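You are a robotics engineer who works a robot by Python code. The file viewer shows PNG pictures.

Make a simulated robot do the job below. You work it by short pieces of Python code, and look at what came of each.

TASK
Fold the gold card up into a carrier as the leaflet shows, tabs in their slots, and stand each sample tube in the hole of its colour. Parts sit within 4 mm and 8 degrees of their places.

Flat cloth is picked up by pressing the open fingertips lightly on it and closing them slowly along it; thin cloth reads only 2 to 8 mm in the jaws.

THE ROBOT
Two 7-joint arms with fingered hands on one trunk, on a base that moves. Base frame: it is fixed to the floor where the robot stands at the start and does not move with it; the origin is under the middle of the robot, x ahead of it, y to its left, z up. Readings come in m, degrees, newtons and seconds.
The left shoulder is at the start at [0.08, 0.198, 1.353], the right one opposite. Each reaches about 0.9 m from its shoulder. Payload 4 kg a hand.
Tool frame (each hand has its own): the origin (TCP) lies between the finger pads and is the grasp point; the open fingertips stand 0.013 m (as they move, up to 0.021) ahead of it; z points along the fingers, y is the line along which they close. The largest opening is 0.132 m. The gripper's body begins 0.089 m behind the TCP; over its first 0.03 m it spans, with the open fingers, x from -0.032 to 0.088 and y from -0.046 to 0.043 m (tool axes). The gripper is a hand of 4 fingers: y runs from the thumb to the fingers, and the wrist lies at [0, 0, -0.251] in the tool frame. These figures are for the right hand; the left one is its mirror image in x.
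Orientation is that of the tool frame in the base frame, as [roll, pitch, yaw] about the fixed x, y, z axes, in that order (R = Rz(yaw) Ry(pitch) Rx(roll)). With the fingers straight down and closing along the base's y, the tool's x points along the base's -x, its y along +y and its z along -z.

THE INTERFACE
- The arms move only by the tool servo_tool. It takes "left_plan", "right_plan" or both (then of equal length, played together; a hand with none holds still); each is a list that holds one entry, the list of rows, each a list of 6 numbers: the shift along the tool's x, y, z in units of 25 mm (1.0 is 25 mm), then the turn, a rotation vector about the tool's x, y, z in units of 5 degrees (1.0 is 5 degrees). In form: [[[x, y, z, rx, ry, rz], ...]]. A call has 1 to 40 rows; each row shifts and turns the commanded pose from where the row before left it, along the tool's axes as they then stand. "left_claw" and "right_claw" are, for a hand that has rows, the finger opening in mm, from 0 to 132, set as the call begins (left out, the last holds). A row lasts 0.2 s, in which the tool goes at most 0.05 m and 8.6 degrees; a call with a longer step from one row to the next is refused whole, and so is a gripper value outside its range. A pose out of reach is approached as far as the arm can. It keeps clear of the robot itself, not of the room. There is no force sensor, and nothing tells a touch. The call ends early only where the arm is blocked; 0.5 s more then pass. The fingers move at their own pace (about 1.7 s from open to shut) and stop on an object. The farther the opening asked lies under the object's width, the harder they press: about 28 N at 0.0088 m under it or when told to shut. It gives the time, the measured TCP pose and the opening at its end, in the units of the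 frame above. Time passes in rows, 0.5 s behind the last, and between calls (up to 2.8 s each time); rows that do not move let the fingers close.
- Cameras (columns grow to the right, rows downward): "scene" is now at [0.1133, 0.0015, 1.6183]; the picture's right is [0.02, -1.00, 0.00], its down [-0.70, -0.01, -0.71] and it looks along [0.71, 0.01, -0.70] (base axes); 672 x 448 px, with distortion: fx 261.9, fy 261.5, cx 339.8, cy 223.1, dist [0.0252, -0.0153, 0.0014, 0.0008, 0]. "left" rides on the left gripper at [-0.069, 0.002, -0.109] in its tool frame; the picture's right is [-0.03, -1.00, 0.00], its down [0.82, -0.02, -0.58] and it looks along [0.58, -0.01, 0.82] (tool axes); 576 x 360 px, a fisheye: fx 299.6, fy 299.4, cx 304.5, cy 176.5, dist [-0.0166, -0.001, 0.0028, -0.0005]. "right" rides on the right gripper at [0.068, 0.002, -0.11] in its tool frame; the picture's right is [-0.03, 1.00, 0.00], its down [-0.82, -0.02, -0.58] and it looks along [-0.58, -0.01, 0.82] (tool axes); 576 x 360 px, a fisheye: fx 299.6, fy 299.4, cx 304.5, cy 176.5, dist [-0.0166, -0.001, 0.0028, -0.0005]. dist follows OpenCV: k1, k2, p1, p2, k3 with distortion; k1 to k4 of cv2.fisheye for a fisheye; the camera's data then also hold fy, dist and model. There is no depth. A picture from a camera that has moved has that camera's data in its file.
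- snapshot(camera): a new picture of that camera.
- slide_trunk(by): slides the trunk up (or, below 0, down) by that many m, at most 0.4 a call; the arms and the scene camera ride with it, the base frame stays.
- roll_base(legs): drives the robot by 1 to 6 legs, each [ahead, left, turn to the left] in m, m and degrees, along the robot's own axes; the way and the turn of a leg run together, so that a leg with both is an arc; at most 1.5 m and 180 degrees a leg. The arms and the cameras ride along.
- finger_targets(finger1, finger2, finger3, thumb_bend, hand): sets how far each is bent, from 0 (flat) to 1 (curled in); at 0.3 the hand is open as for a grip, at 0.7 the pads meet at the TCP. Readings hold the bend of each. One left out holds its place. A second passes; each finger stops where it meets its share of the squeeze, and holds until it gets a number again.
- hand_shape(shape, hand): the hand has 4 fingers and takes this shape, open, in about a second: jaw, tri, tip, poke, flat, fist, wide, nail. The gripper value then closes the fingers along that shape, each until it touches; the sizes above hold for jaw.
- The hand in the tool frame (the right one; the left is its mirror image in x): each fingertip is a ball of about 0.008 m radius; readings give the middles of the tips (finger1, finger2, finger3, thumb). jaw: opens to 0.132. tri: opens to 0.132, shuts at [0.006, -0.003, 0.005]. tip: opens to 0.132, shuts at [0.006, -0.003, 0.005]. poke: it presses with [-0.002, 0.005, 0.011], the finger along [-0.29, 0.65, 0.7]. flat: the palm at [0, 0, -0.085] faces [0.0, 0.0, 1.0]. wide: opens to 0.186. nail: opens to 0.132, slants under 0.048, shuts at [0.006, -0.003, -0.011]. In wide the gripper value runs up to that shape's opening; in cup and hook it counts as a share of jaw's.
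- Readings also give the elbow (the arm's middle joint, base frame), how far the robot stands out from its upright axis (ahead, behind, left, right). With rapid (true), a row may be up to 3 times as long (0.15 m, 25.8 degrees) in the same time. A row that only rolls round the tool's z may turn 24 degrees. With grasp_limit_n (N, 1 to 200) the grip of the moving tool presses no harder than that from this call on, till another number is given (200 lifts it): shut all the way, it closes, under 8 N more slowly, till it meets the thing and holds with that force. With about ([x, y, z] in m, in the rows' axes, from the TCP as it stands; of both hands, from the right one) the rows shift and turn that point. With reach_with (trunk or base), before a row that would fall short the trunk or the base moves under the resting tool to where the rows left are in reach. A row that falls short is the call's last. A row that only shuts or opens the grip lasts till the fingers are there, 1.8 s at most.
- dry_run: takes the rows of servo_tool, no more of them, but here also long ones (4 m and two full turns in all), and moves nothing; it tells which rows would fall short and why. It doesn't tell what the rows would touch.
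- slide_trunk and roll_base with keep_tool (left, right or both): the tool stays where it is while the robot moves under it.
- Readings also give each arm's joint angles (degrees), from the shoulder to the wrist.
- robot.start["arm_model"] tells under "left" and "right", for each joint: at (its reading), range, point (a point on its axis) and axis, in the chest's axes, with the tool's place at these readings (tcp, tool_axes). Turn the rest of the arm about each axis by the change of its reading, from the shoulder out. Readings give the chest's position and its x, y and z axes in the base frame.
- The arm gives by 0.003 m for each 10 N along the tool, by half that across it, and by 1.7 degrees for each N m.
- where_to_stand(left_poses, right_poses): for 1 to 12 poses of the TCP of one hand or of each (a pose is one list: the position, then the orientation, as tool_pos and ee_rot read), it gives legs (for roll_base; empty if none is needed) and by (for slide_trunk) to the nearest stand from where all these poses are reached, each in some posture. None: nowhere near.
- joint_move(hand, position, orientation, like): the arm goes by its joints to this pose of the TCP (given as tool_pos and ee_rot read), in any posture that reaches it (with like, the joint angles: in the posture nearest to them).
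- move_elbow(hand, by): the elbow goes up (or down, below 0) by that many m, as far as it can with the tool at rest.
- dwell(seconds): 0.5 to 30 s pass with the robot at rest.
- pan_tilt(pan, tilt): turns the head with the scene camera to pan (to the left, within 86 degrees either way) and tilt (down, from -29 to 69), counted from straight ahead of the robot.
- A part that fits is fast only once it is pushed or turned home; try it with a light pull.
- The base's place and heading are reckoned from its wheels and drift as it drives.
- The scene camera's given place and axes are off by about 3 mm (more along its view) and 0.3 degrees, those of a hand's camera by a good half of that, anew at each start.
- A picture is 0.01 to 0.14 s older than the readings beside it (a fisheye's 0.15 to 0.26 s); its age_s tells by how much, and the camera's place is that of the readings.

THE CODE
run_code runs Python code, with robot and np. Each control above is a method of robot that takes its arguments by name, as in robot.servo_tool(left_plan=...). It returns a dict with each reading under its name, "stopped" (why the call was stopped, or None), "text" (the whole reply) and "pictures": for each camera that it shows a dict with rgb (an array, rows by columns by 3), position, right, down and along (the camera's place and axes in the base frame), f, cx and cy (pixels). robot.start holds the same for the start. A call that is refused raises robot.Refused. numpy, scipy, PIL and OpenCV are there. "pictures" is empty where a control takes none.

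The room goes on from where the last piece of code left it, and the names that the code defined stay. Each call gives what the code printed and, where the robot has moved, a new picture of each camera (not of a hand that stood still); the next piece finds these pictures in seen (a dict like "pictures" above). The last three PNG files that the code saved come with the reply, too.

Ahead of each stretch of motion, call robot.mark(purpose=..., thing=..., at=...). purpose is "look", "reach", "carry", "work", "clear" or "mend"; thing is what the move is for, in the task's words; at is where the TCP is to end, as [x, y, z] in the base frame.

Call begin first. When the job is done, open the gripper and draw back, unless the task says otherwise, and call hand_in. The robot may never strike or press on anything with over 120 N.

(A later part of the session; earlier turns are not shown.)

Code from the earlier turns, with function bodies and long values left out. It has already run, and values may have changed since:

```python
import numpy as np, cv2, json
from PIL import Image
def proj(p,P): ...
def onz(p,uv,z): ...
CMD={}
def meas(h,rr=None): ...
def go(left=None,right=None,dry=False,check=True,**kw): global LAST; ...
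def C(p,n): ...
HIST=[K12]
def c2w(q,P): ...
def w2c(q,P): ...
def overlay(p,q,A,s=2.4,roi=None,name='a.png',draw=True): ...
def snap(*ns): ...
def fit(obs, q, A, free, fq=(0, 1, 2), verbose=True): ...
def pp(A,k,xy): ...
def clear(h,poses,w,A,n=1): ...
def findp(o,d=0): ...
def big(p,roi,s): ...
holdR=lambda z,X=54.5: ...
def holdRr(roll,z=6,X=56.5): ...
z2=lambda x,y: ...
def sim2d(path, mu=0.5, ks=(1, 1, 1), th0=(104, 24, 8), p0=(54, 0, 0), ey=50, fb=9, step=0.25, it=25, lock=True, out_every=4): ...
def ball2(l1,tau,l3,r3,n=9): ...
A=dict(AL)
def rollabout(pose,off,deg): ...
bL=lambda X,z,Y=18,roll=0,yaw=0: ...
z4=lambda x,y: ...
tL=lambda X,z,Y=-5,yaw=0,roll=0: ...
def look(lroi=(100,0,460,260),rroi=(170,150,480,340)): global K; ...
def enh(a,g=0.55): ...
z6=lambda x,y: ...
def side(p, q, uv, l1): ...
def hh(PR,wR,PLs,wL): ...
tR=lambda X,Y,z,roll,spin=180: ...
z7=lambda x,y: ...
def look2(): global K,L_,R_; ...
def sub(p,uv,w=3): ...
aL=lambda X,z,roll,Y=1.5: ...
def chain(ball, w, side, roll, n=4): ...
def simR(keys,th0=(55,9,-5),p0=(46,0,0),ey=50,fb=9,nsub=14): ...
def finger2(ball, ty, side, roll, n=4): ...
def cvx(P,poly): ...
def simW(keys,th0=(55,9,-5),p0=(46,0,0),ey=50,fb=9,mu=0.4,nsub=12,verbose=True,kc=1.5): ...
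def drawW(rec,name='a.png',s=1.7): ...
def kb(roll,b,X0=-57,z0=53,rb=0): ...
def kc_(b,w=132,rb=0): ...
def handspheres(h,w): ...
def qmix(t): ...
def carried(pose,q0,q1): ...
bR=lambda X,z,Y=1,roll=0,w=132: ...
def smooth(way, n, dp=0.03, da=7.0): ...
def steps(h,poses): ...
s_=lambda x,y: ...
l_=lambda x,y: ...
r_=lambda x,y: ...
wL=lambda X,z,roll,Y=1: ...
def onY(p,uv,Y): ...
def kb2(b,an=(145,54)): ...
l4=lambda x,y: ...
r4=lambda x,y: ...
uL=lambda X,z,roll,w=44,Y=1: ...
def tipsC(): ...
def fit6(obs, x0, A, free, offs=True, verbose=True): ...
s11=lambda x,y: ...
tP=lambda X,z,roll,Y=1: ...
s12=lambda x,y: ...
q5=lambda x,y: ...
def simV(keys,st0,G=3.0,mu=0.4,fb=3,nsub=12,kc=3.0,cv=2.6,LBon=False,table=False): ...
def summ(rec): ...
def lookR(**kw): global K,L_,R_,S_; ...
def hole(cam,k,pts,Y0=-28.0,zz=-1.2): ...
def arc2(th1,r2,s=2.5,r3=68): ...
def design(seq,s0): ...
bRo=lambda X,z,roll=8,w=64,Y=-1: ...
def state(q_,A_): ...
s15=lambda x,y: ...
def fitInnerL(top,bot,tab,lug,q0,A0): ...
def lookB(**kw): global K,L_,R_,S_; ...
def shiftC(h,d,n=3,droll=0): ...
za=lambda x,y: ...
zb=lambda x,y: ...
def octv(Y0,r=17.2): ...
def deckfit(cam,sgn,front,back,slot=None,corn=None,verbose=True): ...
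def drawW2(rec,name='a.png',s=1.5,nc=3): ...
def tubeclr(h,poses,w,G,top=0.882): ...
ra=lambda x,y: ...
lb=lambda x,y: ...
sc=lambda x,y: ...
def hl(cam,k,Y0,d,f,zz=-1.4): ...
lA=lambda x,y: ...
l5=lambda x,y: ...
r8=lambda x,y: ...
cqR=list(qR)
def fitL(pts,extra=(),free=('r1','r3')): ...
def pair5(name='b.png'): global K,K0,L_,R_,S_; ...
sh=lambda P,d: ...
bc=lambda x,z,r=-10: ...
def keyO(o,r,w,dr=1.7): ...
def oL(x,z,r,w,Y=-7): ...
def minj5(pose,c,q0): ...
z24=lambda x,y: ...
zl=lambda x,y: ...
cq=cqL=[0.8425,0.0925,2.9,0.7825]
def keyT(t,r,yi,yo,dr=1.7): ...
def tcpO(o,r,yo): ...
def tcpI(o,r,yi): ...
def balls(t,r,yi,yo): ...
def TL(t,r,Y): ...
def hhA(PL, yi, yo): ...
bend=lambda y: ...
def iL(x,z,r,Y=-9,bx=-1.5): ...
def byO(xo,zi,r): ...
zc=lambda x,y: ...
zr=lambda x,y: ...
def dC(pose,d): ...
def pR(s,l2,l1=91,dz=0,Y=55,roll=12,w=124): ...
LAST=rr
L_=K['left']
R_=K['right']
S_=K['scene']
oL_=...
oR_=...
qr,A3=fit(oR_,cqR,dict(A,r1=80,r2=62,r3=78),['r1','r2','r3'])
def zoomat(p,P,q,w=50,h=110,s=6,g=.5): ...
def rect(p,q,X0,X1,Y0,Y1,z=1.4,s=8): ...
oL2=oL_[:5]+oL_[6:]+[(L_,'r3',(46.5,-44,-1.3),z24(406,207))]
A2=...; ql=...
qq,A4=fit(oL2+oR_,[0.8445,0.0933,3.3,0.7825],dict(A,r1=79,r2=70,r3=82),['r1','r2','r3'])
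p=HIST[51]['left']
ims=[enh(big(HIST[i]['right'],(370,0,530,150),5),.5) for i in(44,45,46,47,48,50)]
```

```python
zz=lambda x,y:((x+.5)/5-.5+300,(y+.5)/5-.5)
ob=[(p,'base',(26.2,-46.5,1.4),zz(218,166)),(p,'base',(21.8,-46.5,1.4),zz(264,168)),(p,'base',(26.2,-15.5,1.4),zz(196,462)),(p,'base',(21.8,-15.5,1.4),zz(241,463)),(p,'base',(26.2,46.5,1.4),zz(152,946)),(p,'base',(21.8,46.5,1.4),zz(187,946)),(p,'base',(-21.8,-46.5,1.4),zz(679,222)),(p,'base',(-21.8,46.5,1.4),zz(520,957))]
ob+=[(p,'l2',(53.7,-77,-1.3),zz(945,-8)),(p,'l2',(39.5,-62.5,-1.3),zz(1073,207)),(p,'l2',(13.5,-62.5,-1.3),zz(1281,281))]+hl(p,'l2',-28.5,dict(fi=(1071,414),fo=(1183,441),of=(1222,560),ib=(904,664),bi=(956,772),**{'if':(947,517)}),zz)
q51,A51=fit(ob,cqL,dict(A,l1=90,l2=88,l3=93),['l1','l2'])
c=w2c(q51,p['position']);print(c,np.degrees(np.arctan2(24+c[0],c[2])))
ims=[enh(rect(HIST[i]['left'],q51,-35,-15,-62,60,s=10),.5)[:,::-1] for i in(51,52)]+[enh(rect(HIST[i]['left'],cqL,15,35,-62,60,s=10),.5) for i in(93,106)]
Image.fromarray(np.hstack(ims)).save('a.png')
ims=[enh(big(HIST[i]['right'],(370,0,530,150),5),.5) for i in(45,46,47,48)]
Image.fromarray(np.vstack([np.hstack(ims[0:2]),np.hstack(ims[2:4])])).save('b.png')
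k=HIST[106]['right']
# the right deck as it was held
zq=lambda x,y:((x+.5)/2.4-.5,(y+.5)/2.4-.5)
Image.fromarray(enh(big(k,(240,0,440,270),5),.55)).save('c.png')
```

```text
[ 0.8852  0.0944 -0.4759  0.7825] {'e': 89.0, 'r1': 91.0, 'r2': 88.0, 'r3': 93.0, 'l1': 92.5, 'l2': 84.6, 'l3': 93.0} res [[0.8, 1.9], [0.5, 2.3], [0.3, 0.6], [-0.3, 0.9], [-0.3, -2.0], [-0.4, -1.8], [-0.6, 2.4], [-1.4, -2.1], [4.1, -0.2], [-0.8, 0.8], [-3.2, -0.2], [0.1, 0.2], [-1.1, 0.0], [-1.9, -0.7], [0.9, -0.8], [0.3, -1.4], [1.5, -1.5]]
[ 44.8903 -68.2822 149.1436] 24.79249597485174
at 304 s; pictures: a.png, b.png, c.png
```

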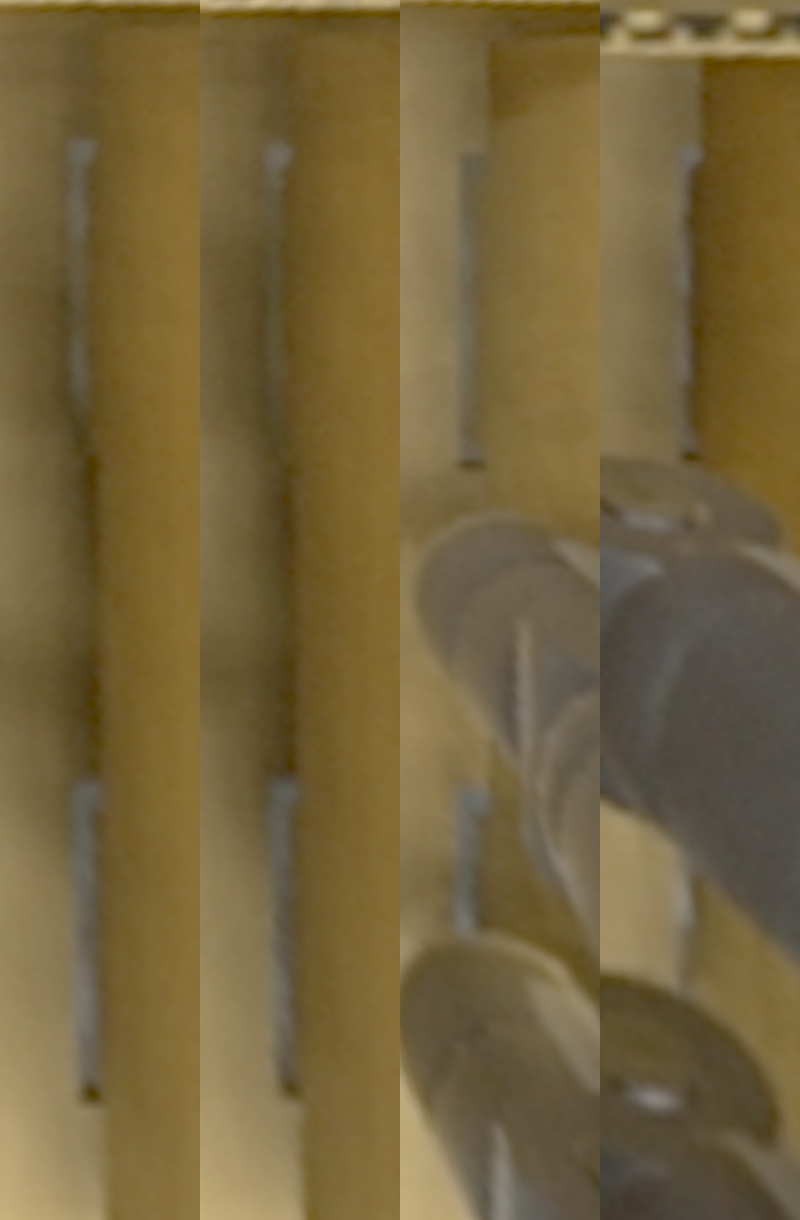

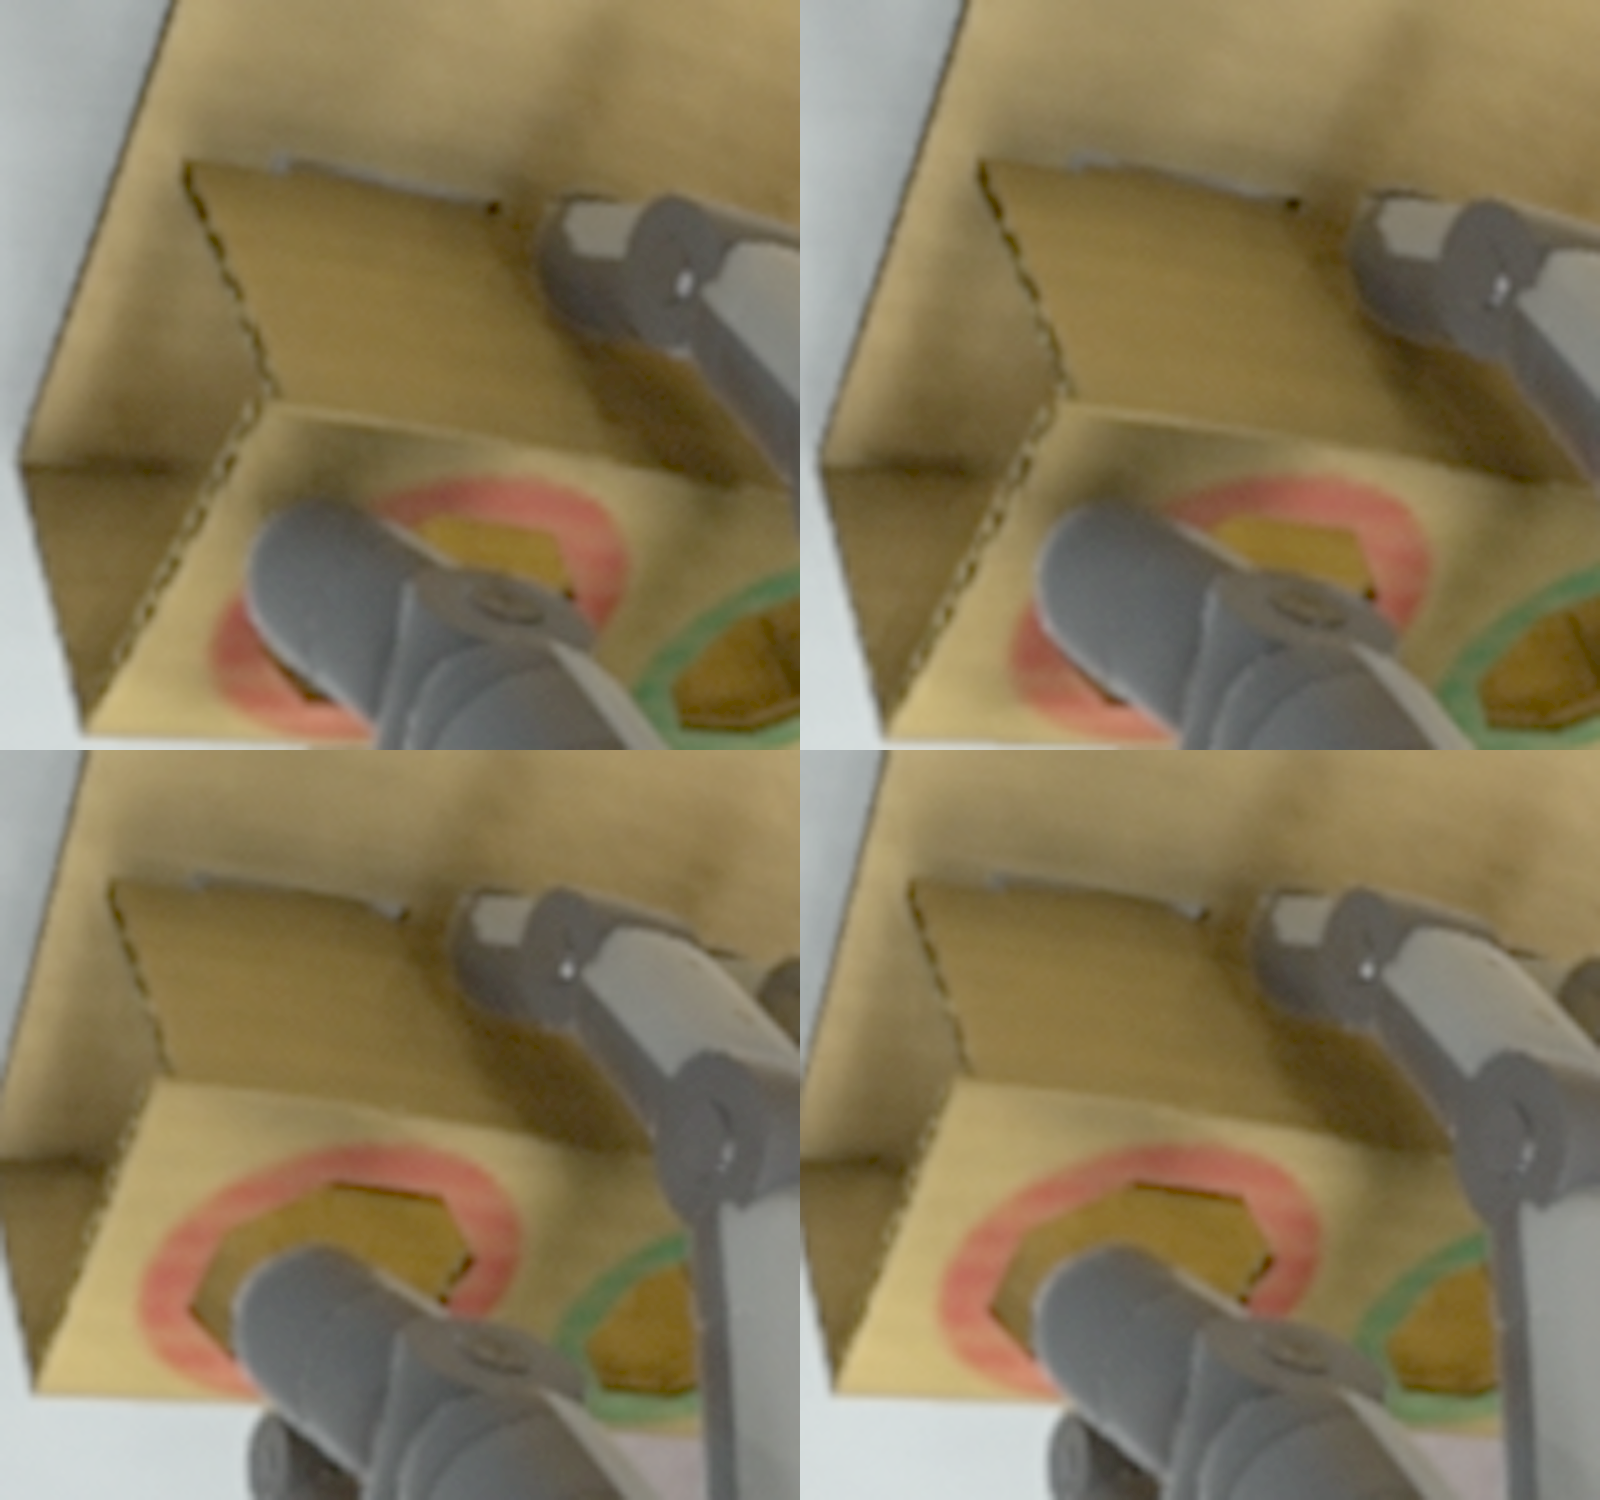

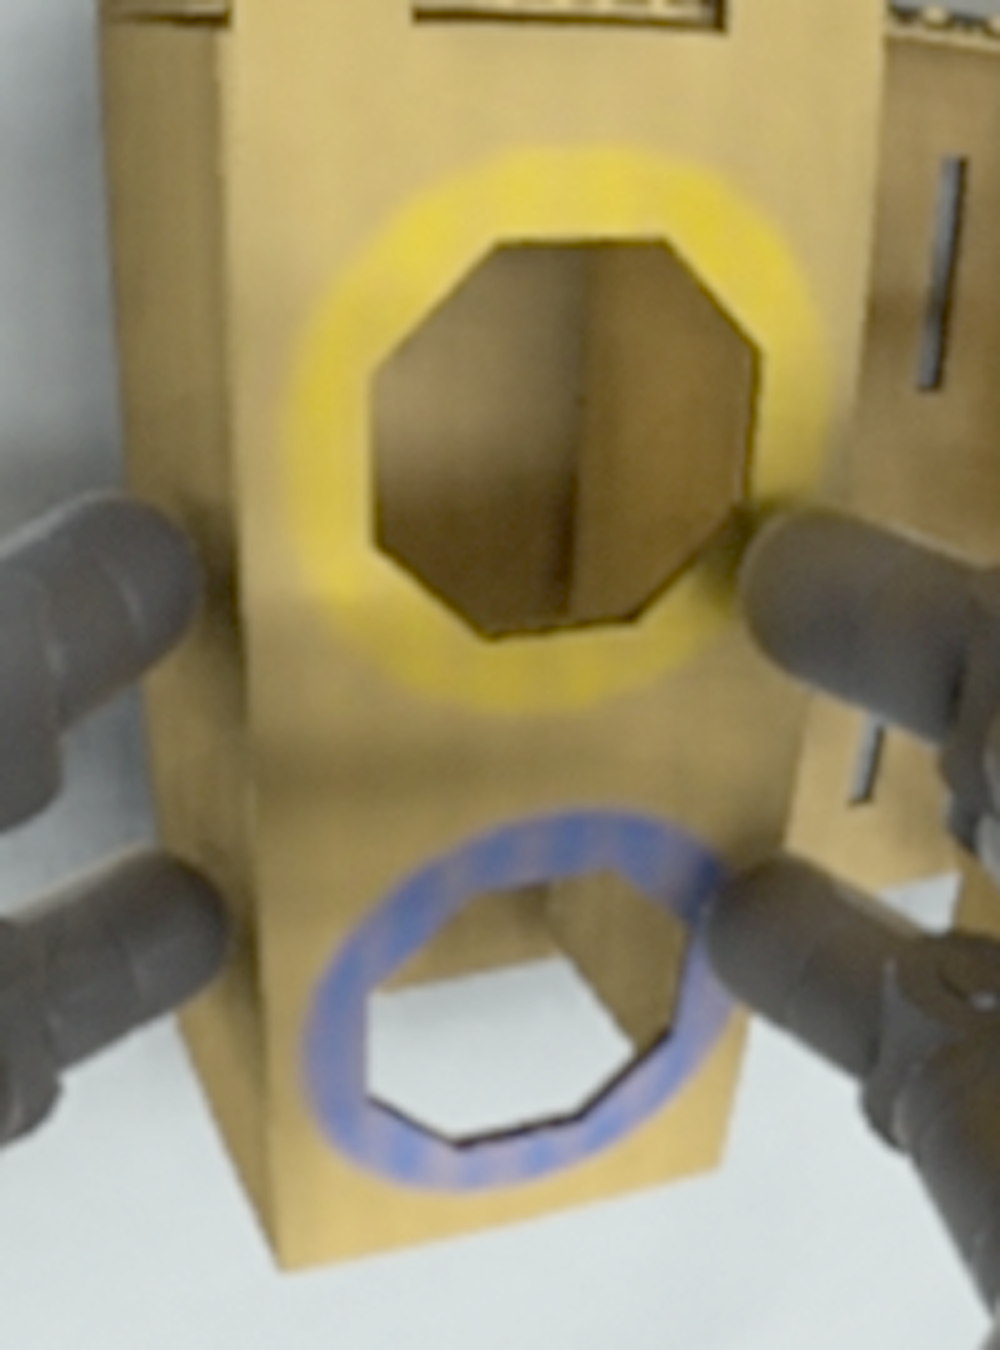

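```python
zb=lambda x,y:((x+.5)/5-.5+250,(y+.5)/5-.5)
oR3=oR_[2:8]+[(R_,'l2',(53.7,63.5,-1.3),zb(1100,556)),(R_,'l2',(0,63.5,-1.3),zb(1218,484)),(R_,'l3',(43.5,57,-1.3),zb(891,398)),(R_,'l3',(0,60.5,-1.3),zb(1080,528)),(R_,'base',(0,63.5,1.4),zb(750,394))][:-1]
qr,A3=fit(oR3,cqR,dict(A,l1=88,l2=66,l3=110),['l2','l3'])
qr2,A3b=fit(oR3,cqR,dict(A,l1=88,l2=66,l3=110),['l1','l2','l3'])
print(pp(A3,'l2',np.array([[0,0],[53.7,0]])).round(1).tolist(),pp(A3,'l3',np.array([[46.5,0]])).round(1))
A.update(r1=78.5,r2=70,r3=81,l1=88,l2=A3['l2'],l3=A3['l3'])
cq=cqR=[0.8462,0.0932,3.2,0.7825]
tipsC()
Pp=pR(43,A['l2'],88,dz=4,roll=15,w=130)
PB=[CMD['right']]*3+smooth([CMD['right'],dC(pR(43,66,88,dz=26,roll=15,w=130),[22,0,0]),Pp],9,dp=0.015)
steps('right',PB);hh(PB,130,[meas('left')],38)
clear('right',PB,130,A,2)
for T,R in PB: print(w2c(cq,T+np.array([[.018,.073,.005],[.018,-.073,.005]])@R.T)[:,[0,2]].round(0).tolist(),end=' ')
```

```text
[0.8453 0.0939 2.7316 0.7825] {'e': 89.0, 'r1': 91.0, 'r2': 88.0, 'r3': 93.0, 'l1': 88.0, 'l2': 68.2, 'l3': 115.2} res [[-0.1, -0.5], [-0.1, -0.0], [-0.2, 0.3], [-0.3, 0.3], [0.5, -0.1], [-0.0, 0.1], [-0.8, 0.0], [0.3, 0.2], [0.0, -1.3], [0.8, 0.4]]
[0.8454 0.0939 2.7885 0.7825] {'e': 89.0, 'r1': 91.0, 'r2': 88.0, 'r3': 93.0, 'l1': 88.5, 'l2': 67.5, 'l3': 115.6} res [[-0.1, -0.5], [-0.1, -0.1], [-0.1, 0.2], [-0.3, 0.3], [0.6, -0.1], [0.0, 0.1], [-0.9, 0.1], [0.1, 0.1], [0.0, -1.2], [0.8, 0.5]]
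[[-78.5, 0.0, 44.3], [-29.4, 0.0, 66.0]] [[-30.6   0.   19.5]]
left [[-22.3, -26.3, 33.4], [-21.4, 9.4, 31.8], [-88.5, 10.1, 27.1], [-88.4, -26.3, 28.0]]
right [[35.5, 53.6, 90.0], [35.4, 88.7, 89.9], [92.7, 89.1, 71.2], [93.2, 52.8, 70.7]]
right mm [0, 0, 0, 4, 8, 8, 7, 6, 7, 8, 9, 5] deg [0.0, 0.0, 0.0, 0.0, 0.1, 0.1, 0.1, 0.0, 0.0, 0.0, 0.0, 0.0]
0:f1.0/f2.9 29 | 1:f1.0/f2.9 29 | 2:f1.0/f2.9 29 | 3:f1.0/f2.9 27 | 4:f1.0/f2.9 26 | 5:f1.4/palm 26 | 6:f1.5/palm 23 | 7:f1.5/palm 21 | 8:f1.6/palm 21 | 9:f1.7/palm 20 | 10:f1.8/palm 20 | 11:f1.8/palm 20
0:f1.0/r3 31,f1.1/r2 32 | 1:f1.0/r3 31,f1.1/r2 32 | 2:f1.0/r3 31,f1.1/r2 32 | 3:f1.0/r3 35,f1.1/r2 36 | 4:f1.0/l2 30,f2.0/l2 39 | 5:f1.0/l2 27,f2.0/l2 36 | 6:f1.0/l2 24,th.0/r1 31 | 7:f1.0/l3 22,th.0/r1 25 | 8:f1.0/l3 18,th.0/r1 18 | 9:th.0/r1 11,f1.0/l3 12 | 10:th.1/r1 6,f1.0/l2 7 | 11:f1.0/l2 3,th.1/r1 4
[[8.0, 95.0], [149.0, 57.0]] [[8.0, 95.0], [149.0, 57.0]] [[8.0, 95.0], [149.0, 57.0]] [[3.0, 96.0], [144.0, 58.0]] [[-5.0, 97.0], [136.0, 59.0]] [[-12.0, 97.0], [129.0, 59.0]] [[-19.0, 97.0], [122.0, 59.0]] [[-25.0, 96.0], [116.0, 59.0]] [[-31.0, 92.0], [110.0, 55.0]] [[-36.0, 86.0], [105.0, 48.0]] [[-40.0, 78.0], [101.0, 40.0]] [[-42.0, 74.0], [99.0, 36.0]]
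at 304 s; pictures: none, as the robot has not moved
```

```python
PB=[CMD['right']]*1+smooth([CMD['right'],dC(pR(43,67,88,dz=26,roll=15,w=130),[22,0,0]),pR(43,67,88,dz=5,roll=15,w=130)],9,dp=0.015)+[pR(43,l,88.5,dz=0.5,roll=15,w=130) for l in(67,70,73)]
steps('right',PB)
robot.mark(purpose='work',thing='left deck of the gold card',at=PB[-1][0].tolist())
go(right=PB,right_claw=130)
A.update(l1=89,l2=73,l3=110)
K=snap();L_=K['left'];R_=K['right'];S_=K['scene'];tipsC();print(LAST['left_fingertips'])
Image.fromarray(enh(big(L_,(170,0,410,330),4),.55)).save('a.png')
Image.fromarray(enh(overlay(R_,cqR,A,4,roi=(200,0,540,200),name=None),.55)).save('b.png')
Image.fromarray(enh(big(S_,(270,130,400,225),9),.7)).save('c.png')
```

```text
right mm [0, 4, 8, 7, 7, 6, 7, 8, 9, 4, 5, 2, 2] deg [0.0, 0.0, 0.1, 0.1, 0.1, 0.0, 0.0, 0.0, 0.0, 0.0, 0.0, 0.0, 0.0]
t 308.5 stopped None
  left pos [ 1.221  -0.5337  0.8188] err mm [-2.   0.9 -0.5] deg [-0.   0.2 -0.1] w 0.0557 q [-15.5, -0.6, 43.0, 70.4, 125.9, 145.4, 51.5]
  right pos [ 1.3264 -0.4887  0.8353] err mm [-1.3  1.8  0. ] deg [0.1 0.3 0. ] w 0.1316 q [-13.6, 28.4, 16.6, 64.3, 145.7, 134.4, 55.4]
NOTE ["right joints allow a turn about the tool's z of: [110.0, -230.0]"]
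left [[-18.5, -27.3, 32.9], [-16.7, 8.4, 33.7], [-88.7, 8.5, 28.5], [-88.9, -27.1, 29.9]]
right [[-42.4, 56.2, 67.8], [-42.4, 91.5, 66.7], [100.6, 91.9, 27.3], [99.2, 56.0, 27.1]]
[[-0.0179, 0.0297, 0.0054], [0.0179, 0.0313, 0.0047], [0.0175, -0.0409, 0.0051], [-0.0181, -0.0407, 0.0037]]
at 309 s; pictures: scene, right, left, a.png, b.png, c.png
```

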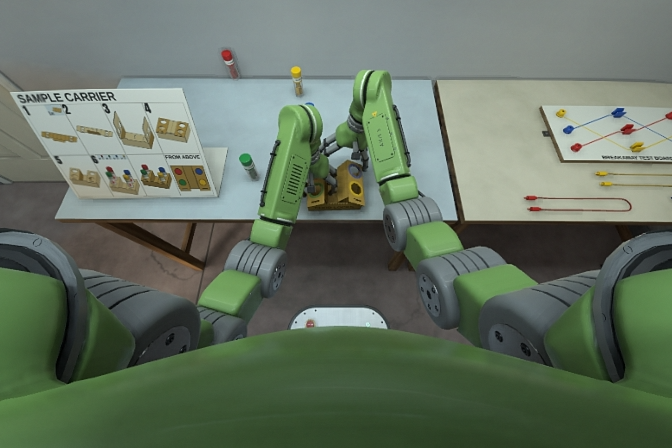

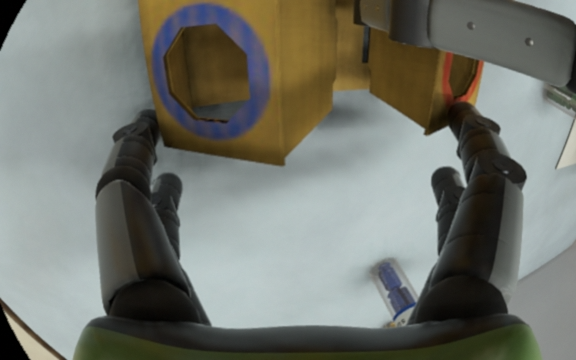

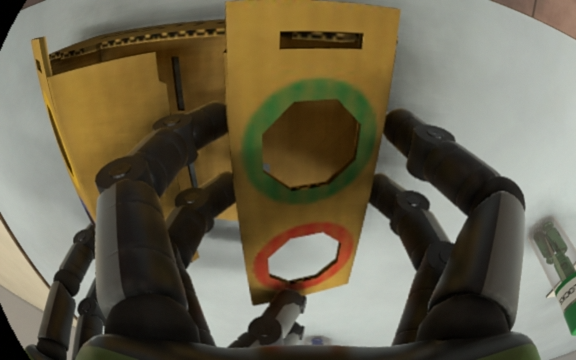

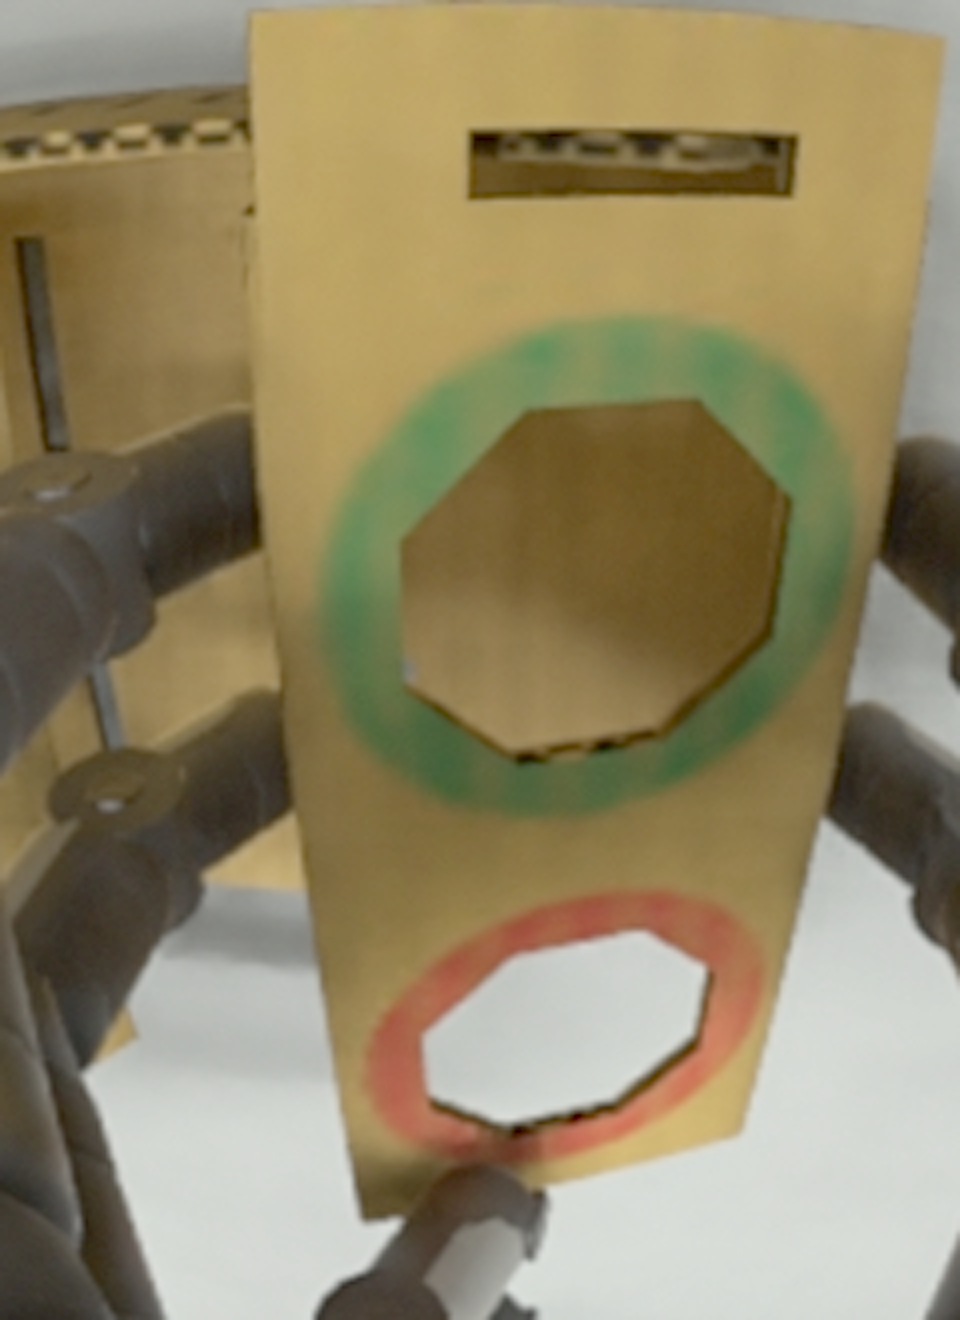

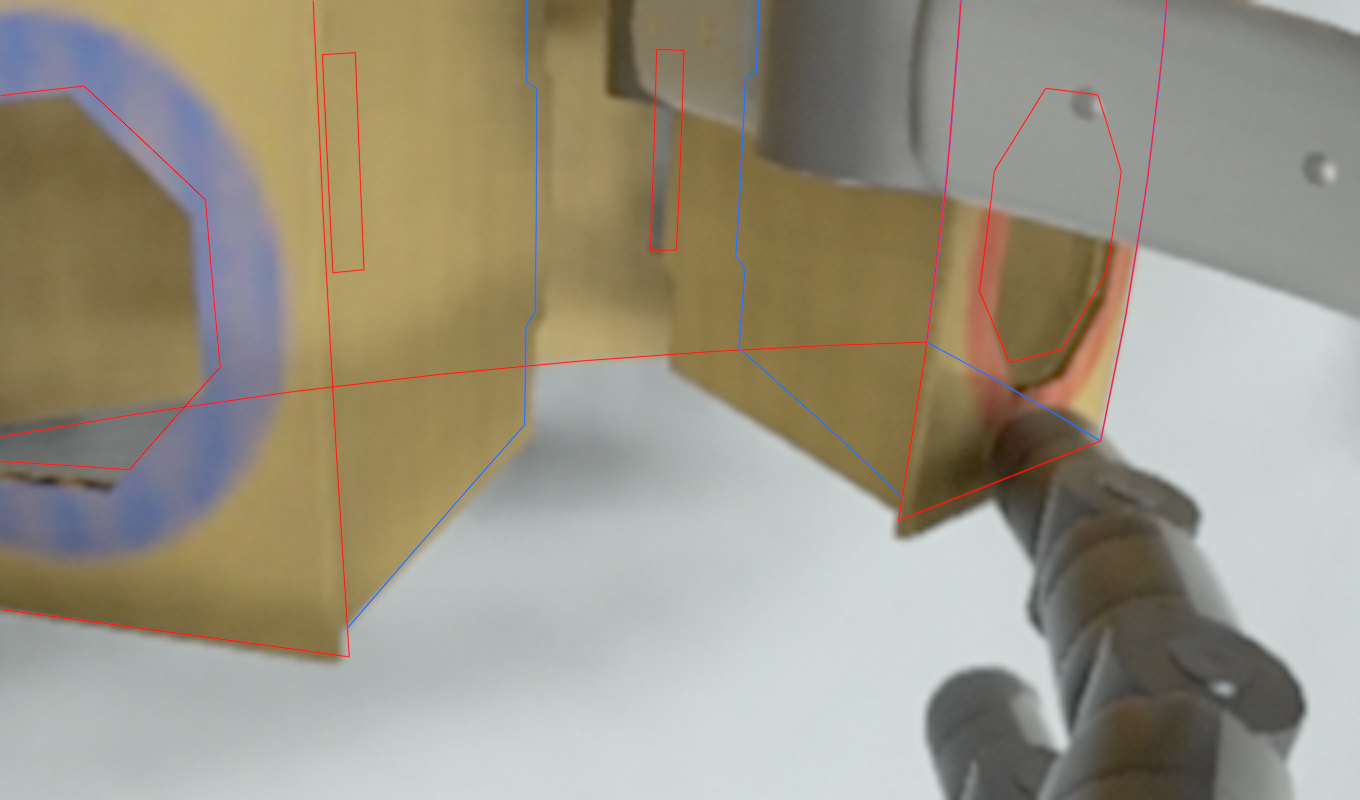

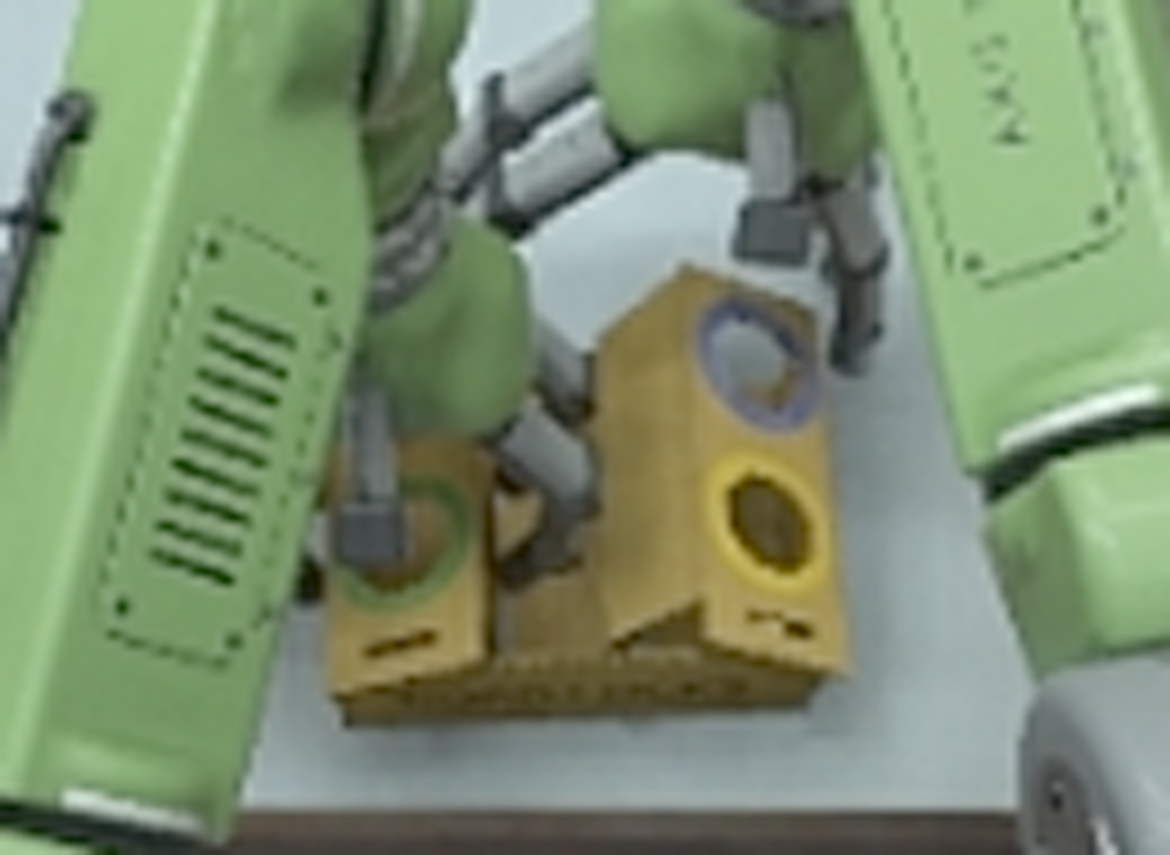

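```python
z4=lambda x,y:((x+.5)/4-.5+200,(y+.5)/4-.5)
oR3=[(R_,'l2',(53.7,63.5,-1.3),z4(910,540)),(R_,'l3',(43.5,57,-1.3),z4(670,367)),(R_,'l3',(0,60.5,-1.3),z4(895,512)),(R_,'base',(-21.8,46.5,1.4),z4(650,252)),(R_,'l3',(46.5,44,-1.3),z4(662,255)),(R_,'r2',(53.7,63.5,-1.3),z4(343,663)),(R_,'r3',(43.5,57,-1.3),z4(533,435))]
qr,A3=fit(oR3,cqR,dict(A,l1=92,l2=68,l3=100),['l2','l3'],fq=(0,1))
print(pp(A3,'l2',np.array([[0,0],[53.7,0]])).round(1).tolist(),pp(A3,'l3',np.array([[46.5,0]])).round(1))
z4l=lambda x,y:((x+.5)/4-.5+170,(y+.5)/4-.5)
oL_=[(L_,'l2',(0,-77,-1.3),z4l(946,39)),(L_,'l2',(53.7,-77,-1.3),z4l(249,12)),(L_,'l2',(53.7,63.5,-1.3),z4l(362,1221)),(L_,'l2',(0,63.5,-1.3),z4l(742,1133)),
(L_,'l2',(13.5,-67.5,-1.3),z4l(800,133)),(L_,'l2',(39.5,-67.5,-1.3),z4l(468,129)),(L_,'l2',(39.5,-62.5,-1.3),z4l(469,200)),(L_,'l2',(13.5,-62.5,-1.3),z4l(795,197)),
(L_,'base',(21.8,-46.5,1.4),z4l(44,238)),(L_,'base',(26.2,-46.5,1.4),z4l(15,239)),(L_,'base',(21.8,-15.5,1.4),z4l(70,450))]
q,A2=fit(oL_,cqL,A,['l1','l2'])
Image.fromarray(np.vstack([enh(big(k['left'],(270,20,390,62),11),.5) for k in(HIST[-2],HIST[-1])])).save('a.png')
```

```text
[0.8464 0.0934 3.2    0.7825] {'e': 89.0, 'r1': 78.5, 'r2': 70.0, 'r3': 81.0, 'l1': 92.0, 'l2': 66.9, 'l3': 100.0} res [[-0.2, -0.5], [0.0, -1.0], [0.4, 0.0], [0.6, 0.5], [-0.0, 2.9], [-0.3, 0.9], [-0.1, -1.7]]
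[[-75.5, 0.0, 44.3], [-25.3, 0.0, 63.6]] [[-16.4   0.   18. ]]
[0.8433 0.0927 2.5065 0.7825] {'e': 89.0, 'r1': 78.5, 'r2': 70.0, 'r3': 81.0, 'l1': 89.9, 'l2': 68.4, 'l3': 110.0} res [[0.9, -0.2], [2.9, -1.4], [1.2, 0.1], [-2.0, -1.3], [-0.8, 0.7], [0.1, 0.4], [-0.5, -0.4], [-1.1, -0.1], [-0.0, 0.3], [-0.0, 0.5], [0.1, 0.4]]
at 309 s; pictures: a.png
```

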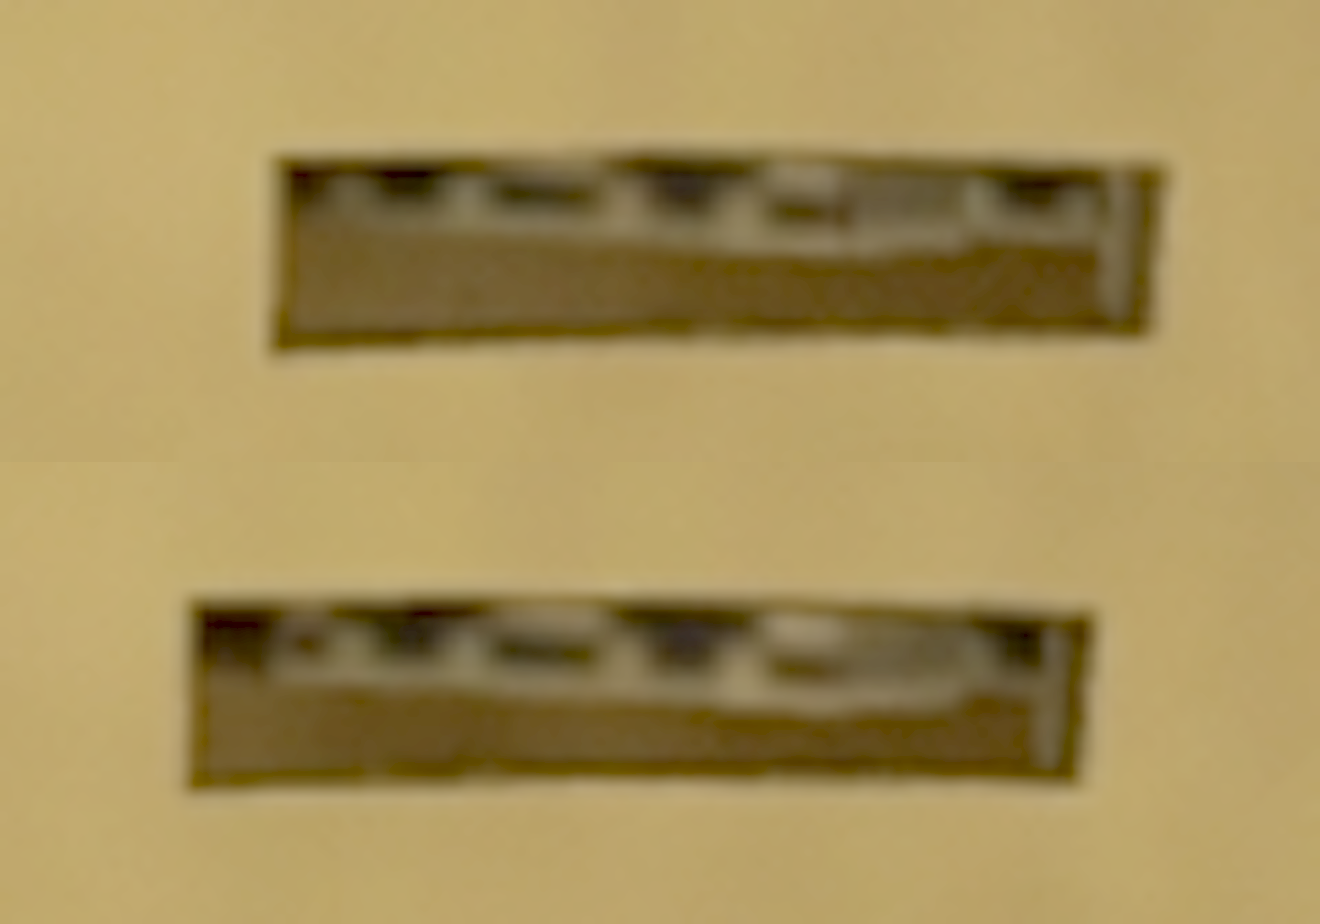

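```python
def ballov(a,p,h,roi,s,rr=None):
    rr=rr or LAST;T,R=meas(h,rr)
    for t in rr[h+'_fingertips']:
        P=T+R@np.array(t);uv=(proj(p,P)[0]-roi[:2]+.5)*s;r=8/np.linalg.norm(P-p['position'])*0.3*s;cv2.circle(a,tuple(uv.round().astype(int).tolist()),int(r),(0,255,0),1,cv2.LINE_AA)
    return a
roi=np.array((320,0,520,150))
a=enh(overlay(R_,qr,dict(A,l1=91,l2=67.5,l3=104),6,roi=tuple(roi),name=None),.5);a=ballov(a,R_,'left',roi,6);a=ballov(a,R_,'right',roi,6)
Image.fromarray(a).save('a.png')
print(w2c(cqR,R_['position']))
Image.fromarray(enh(big(R_,(330,0,430,110),10),.5)).save('b.png')
```

```text
[ 56.2229   5.5751 161.1341]
at 309 s; pictures: a.png, b.png
```

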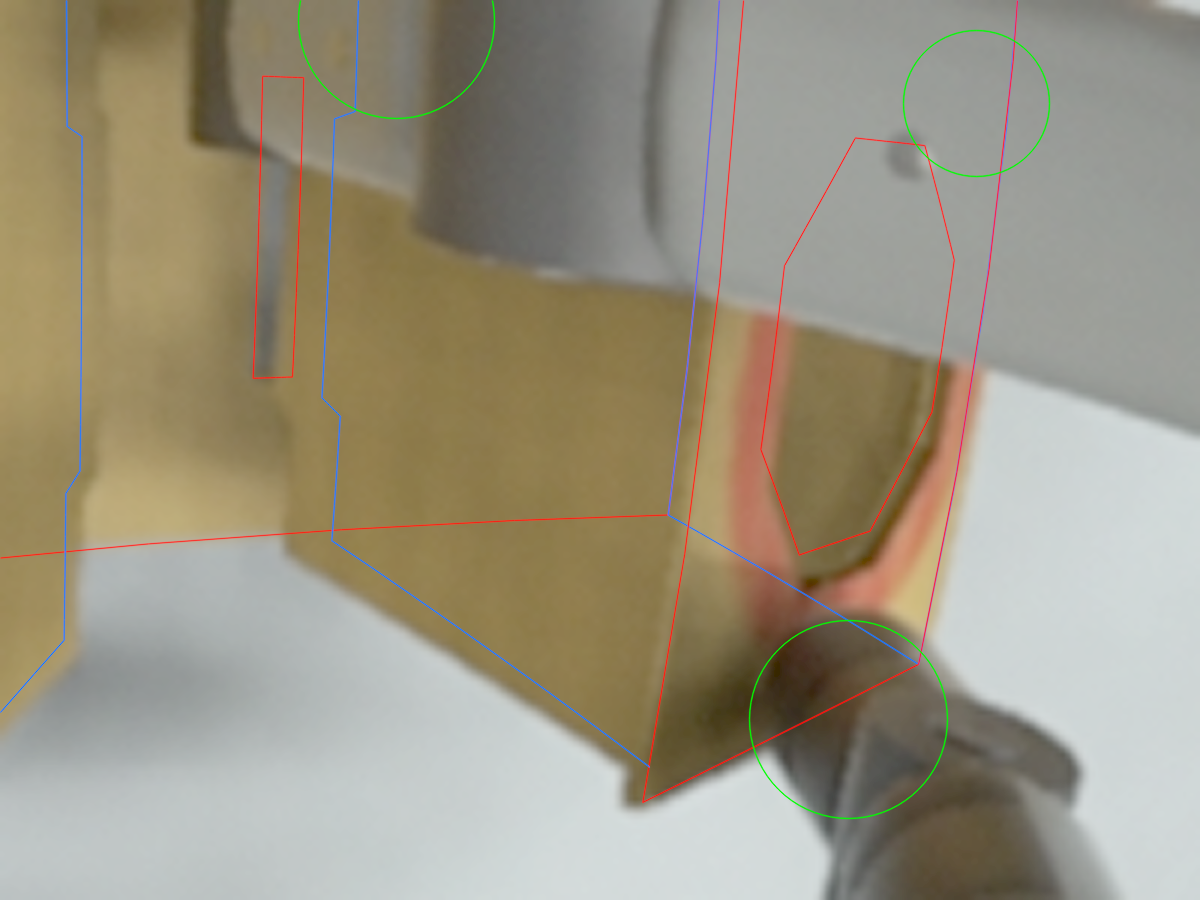

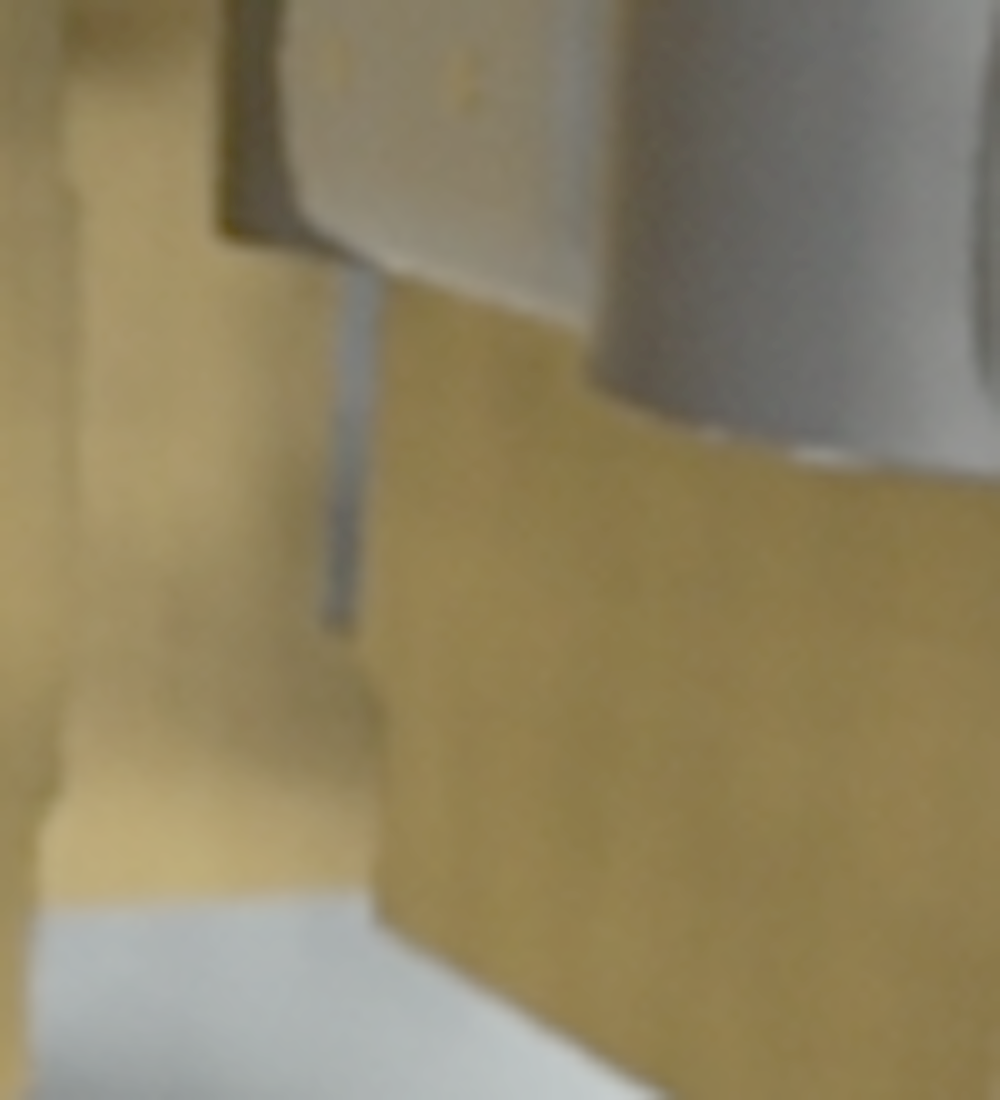

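```python
for k,uv,sl in((HIST[109]['right'],(427.8,79.2),z24(973,136)),(HIST[110]['right'],(367.2,91.5),(362.2,62.8))):
    print(w2c(cqR,k['position']).round(1),[w2c(cqR,onz(k,np.array([uv]),0.7825+z/1000)[0]).round(1).tolist() for z in(18,22,26)],w2c(cqR,onz(k,np.array([sl]),0.7839)[0]).round(1))
S_n=C(seen['right'],'right');Image.fromarray(np.hstack([enh(big(p_,(330,0,480,150),5),.5) for p_ in(HIST[110]['right'],S_n)])).save('a.png')
Image.fromarray(np.hstack([enh(big(p_,(130,60,290,260),4),.5) for p_ in(HIST[109]['left'],HIST[110]['left'])])).save('b.png')
Image.fromarray(np.hstack([enh(big(p_,(300,160,350,215),14),.6) for p_ in(HIST[109]['scene'],HIST[110]['scene'])])).save('c.png')
```

```text
[103.7   3.4 188.9] [[-33.2, 60.4, 18.0], [-30.0, 59.1, 22.0], [-26.8, 57.7, 26.0]] [-22.4  47.2   1.4]
[ 56.2   5.6 161.1] [[-17.2, 59.1, 18.0], [-15.1, 57.6, 22.0], [-13.1, 56.1, 26.0]] [-21.2  46.5   1.4]
at 309 s; pictures: a.png, b.png, c.png
```

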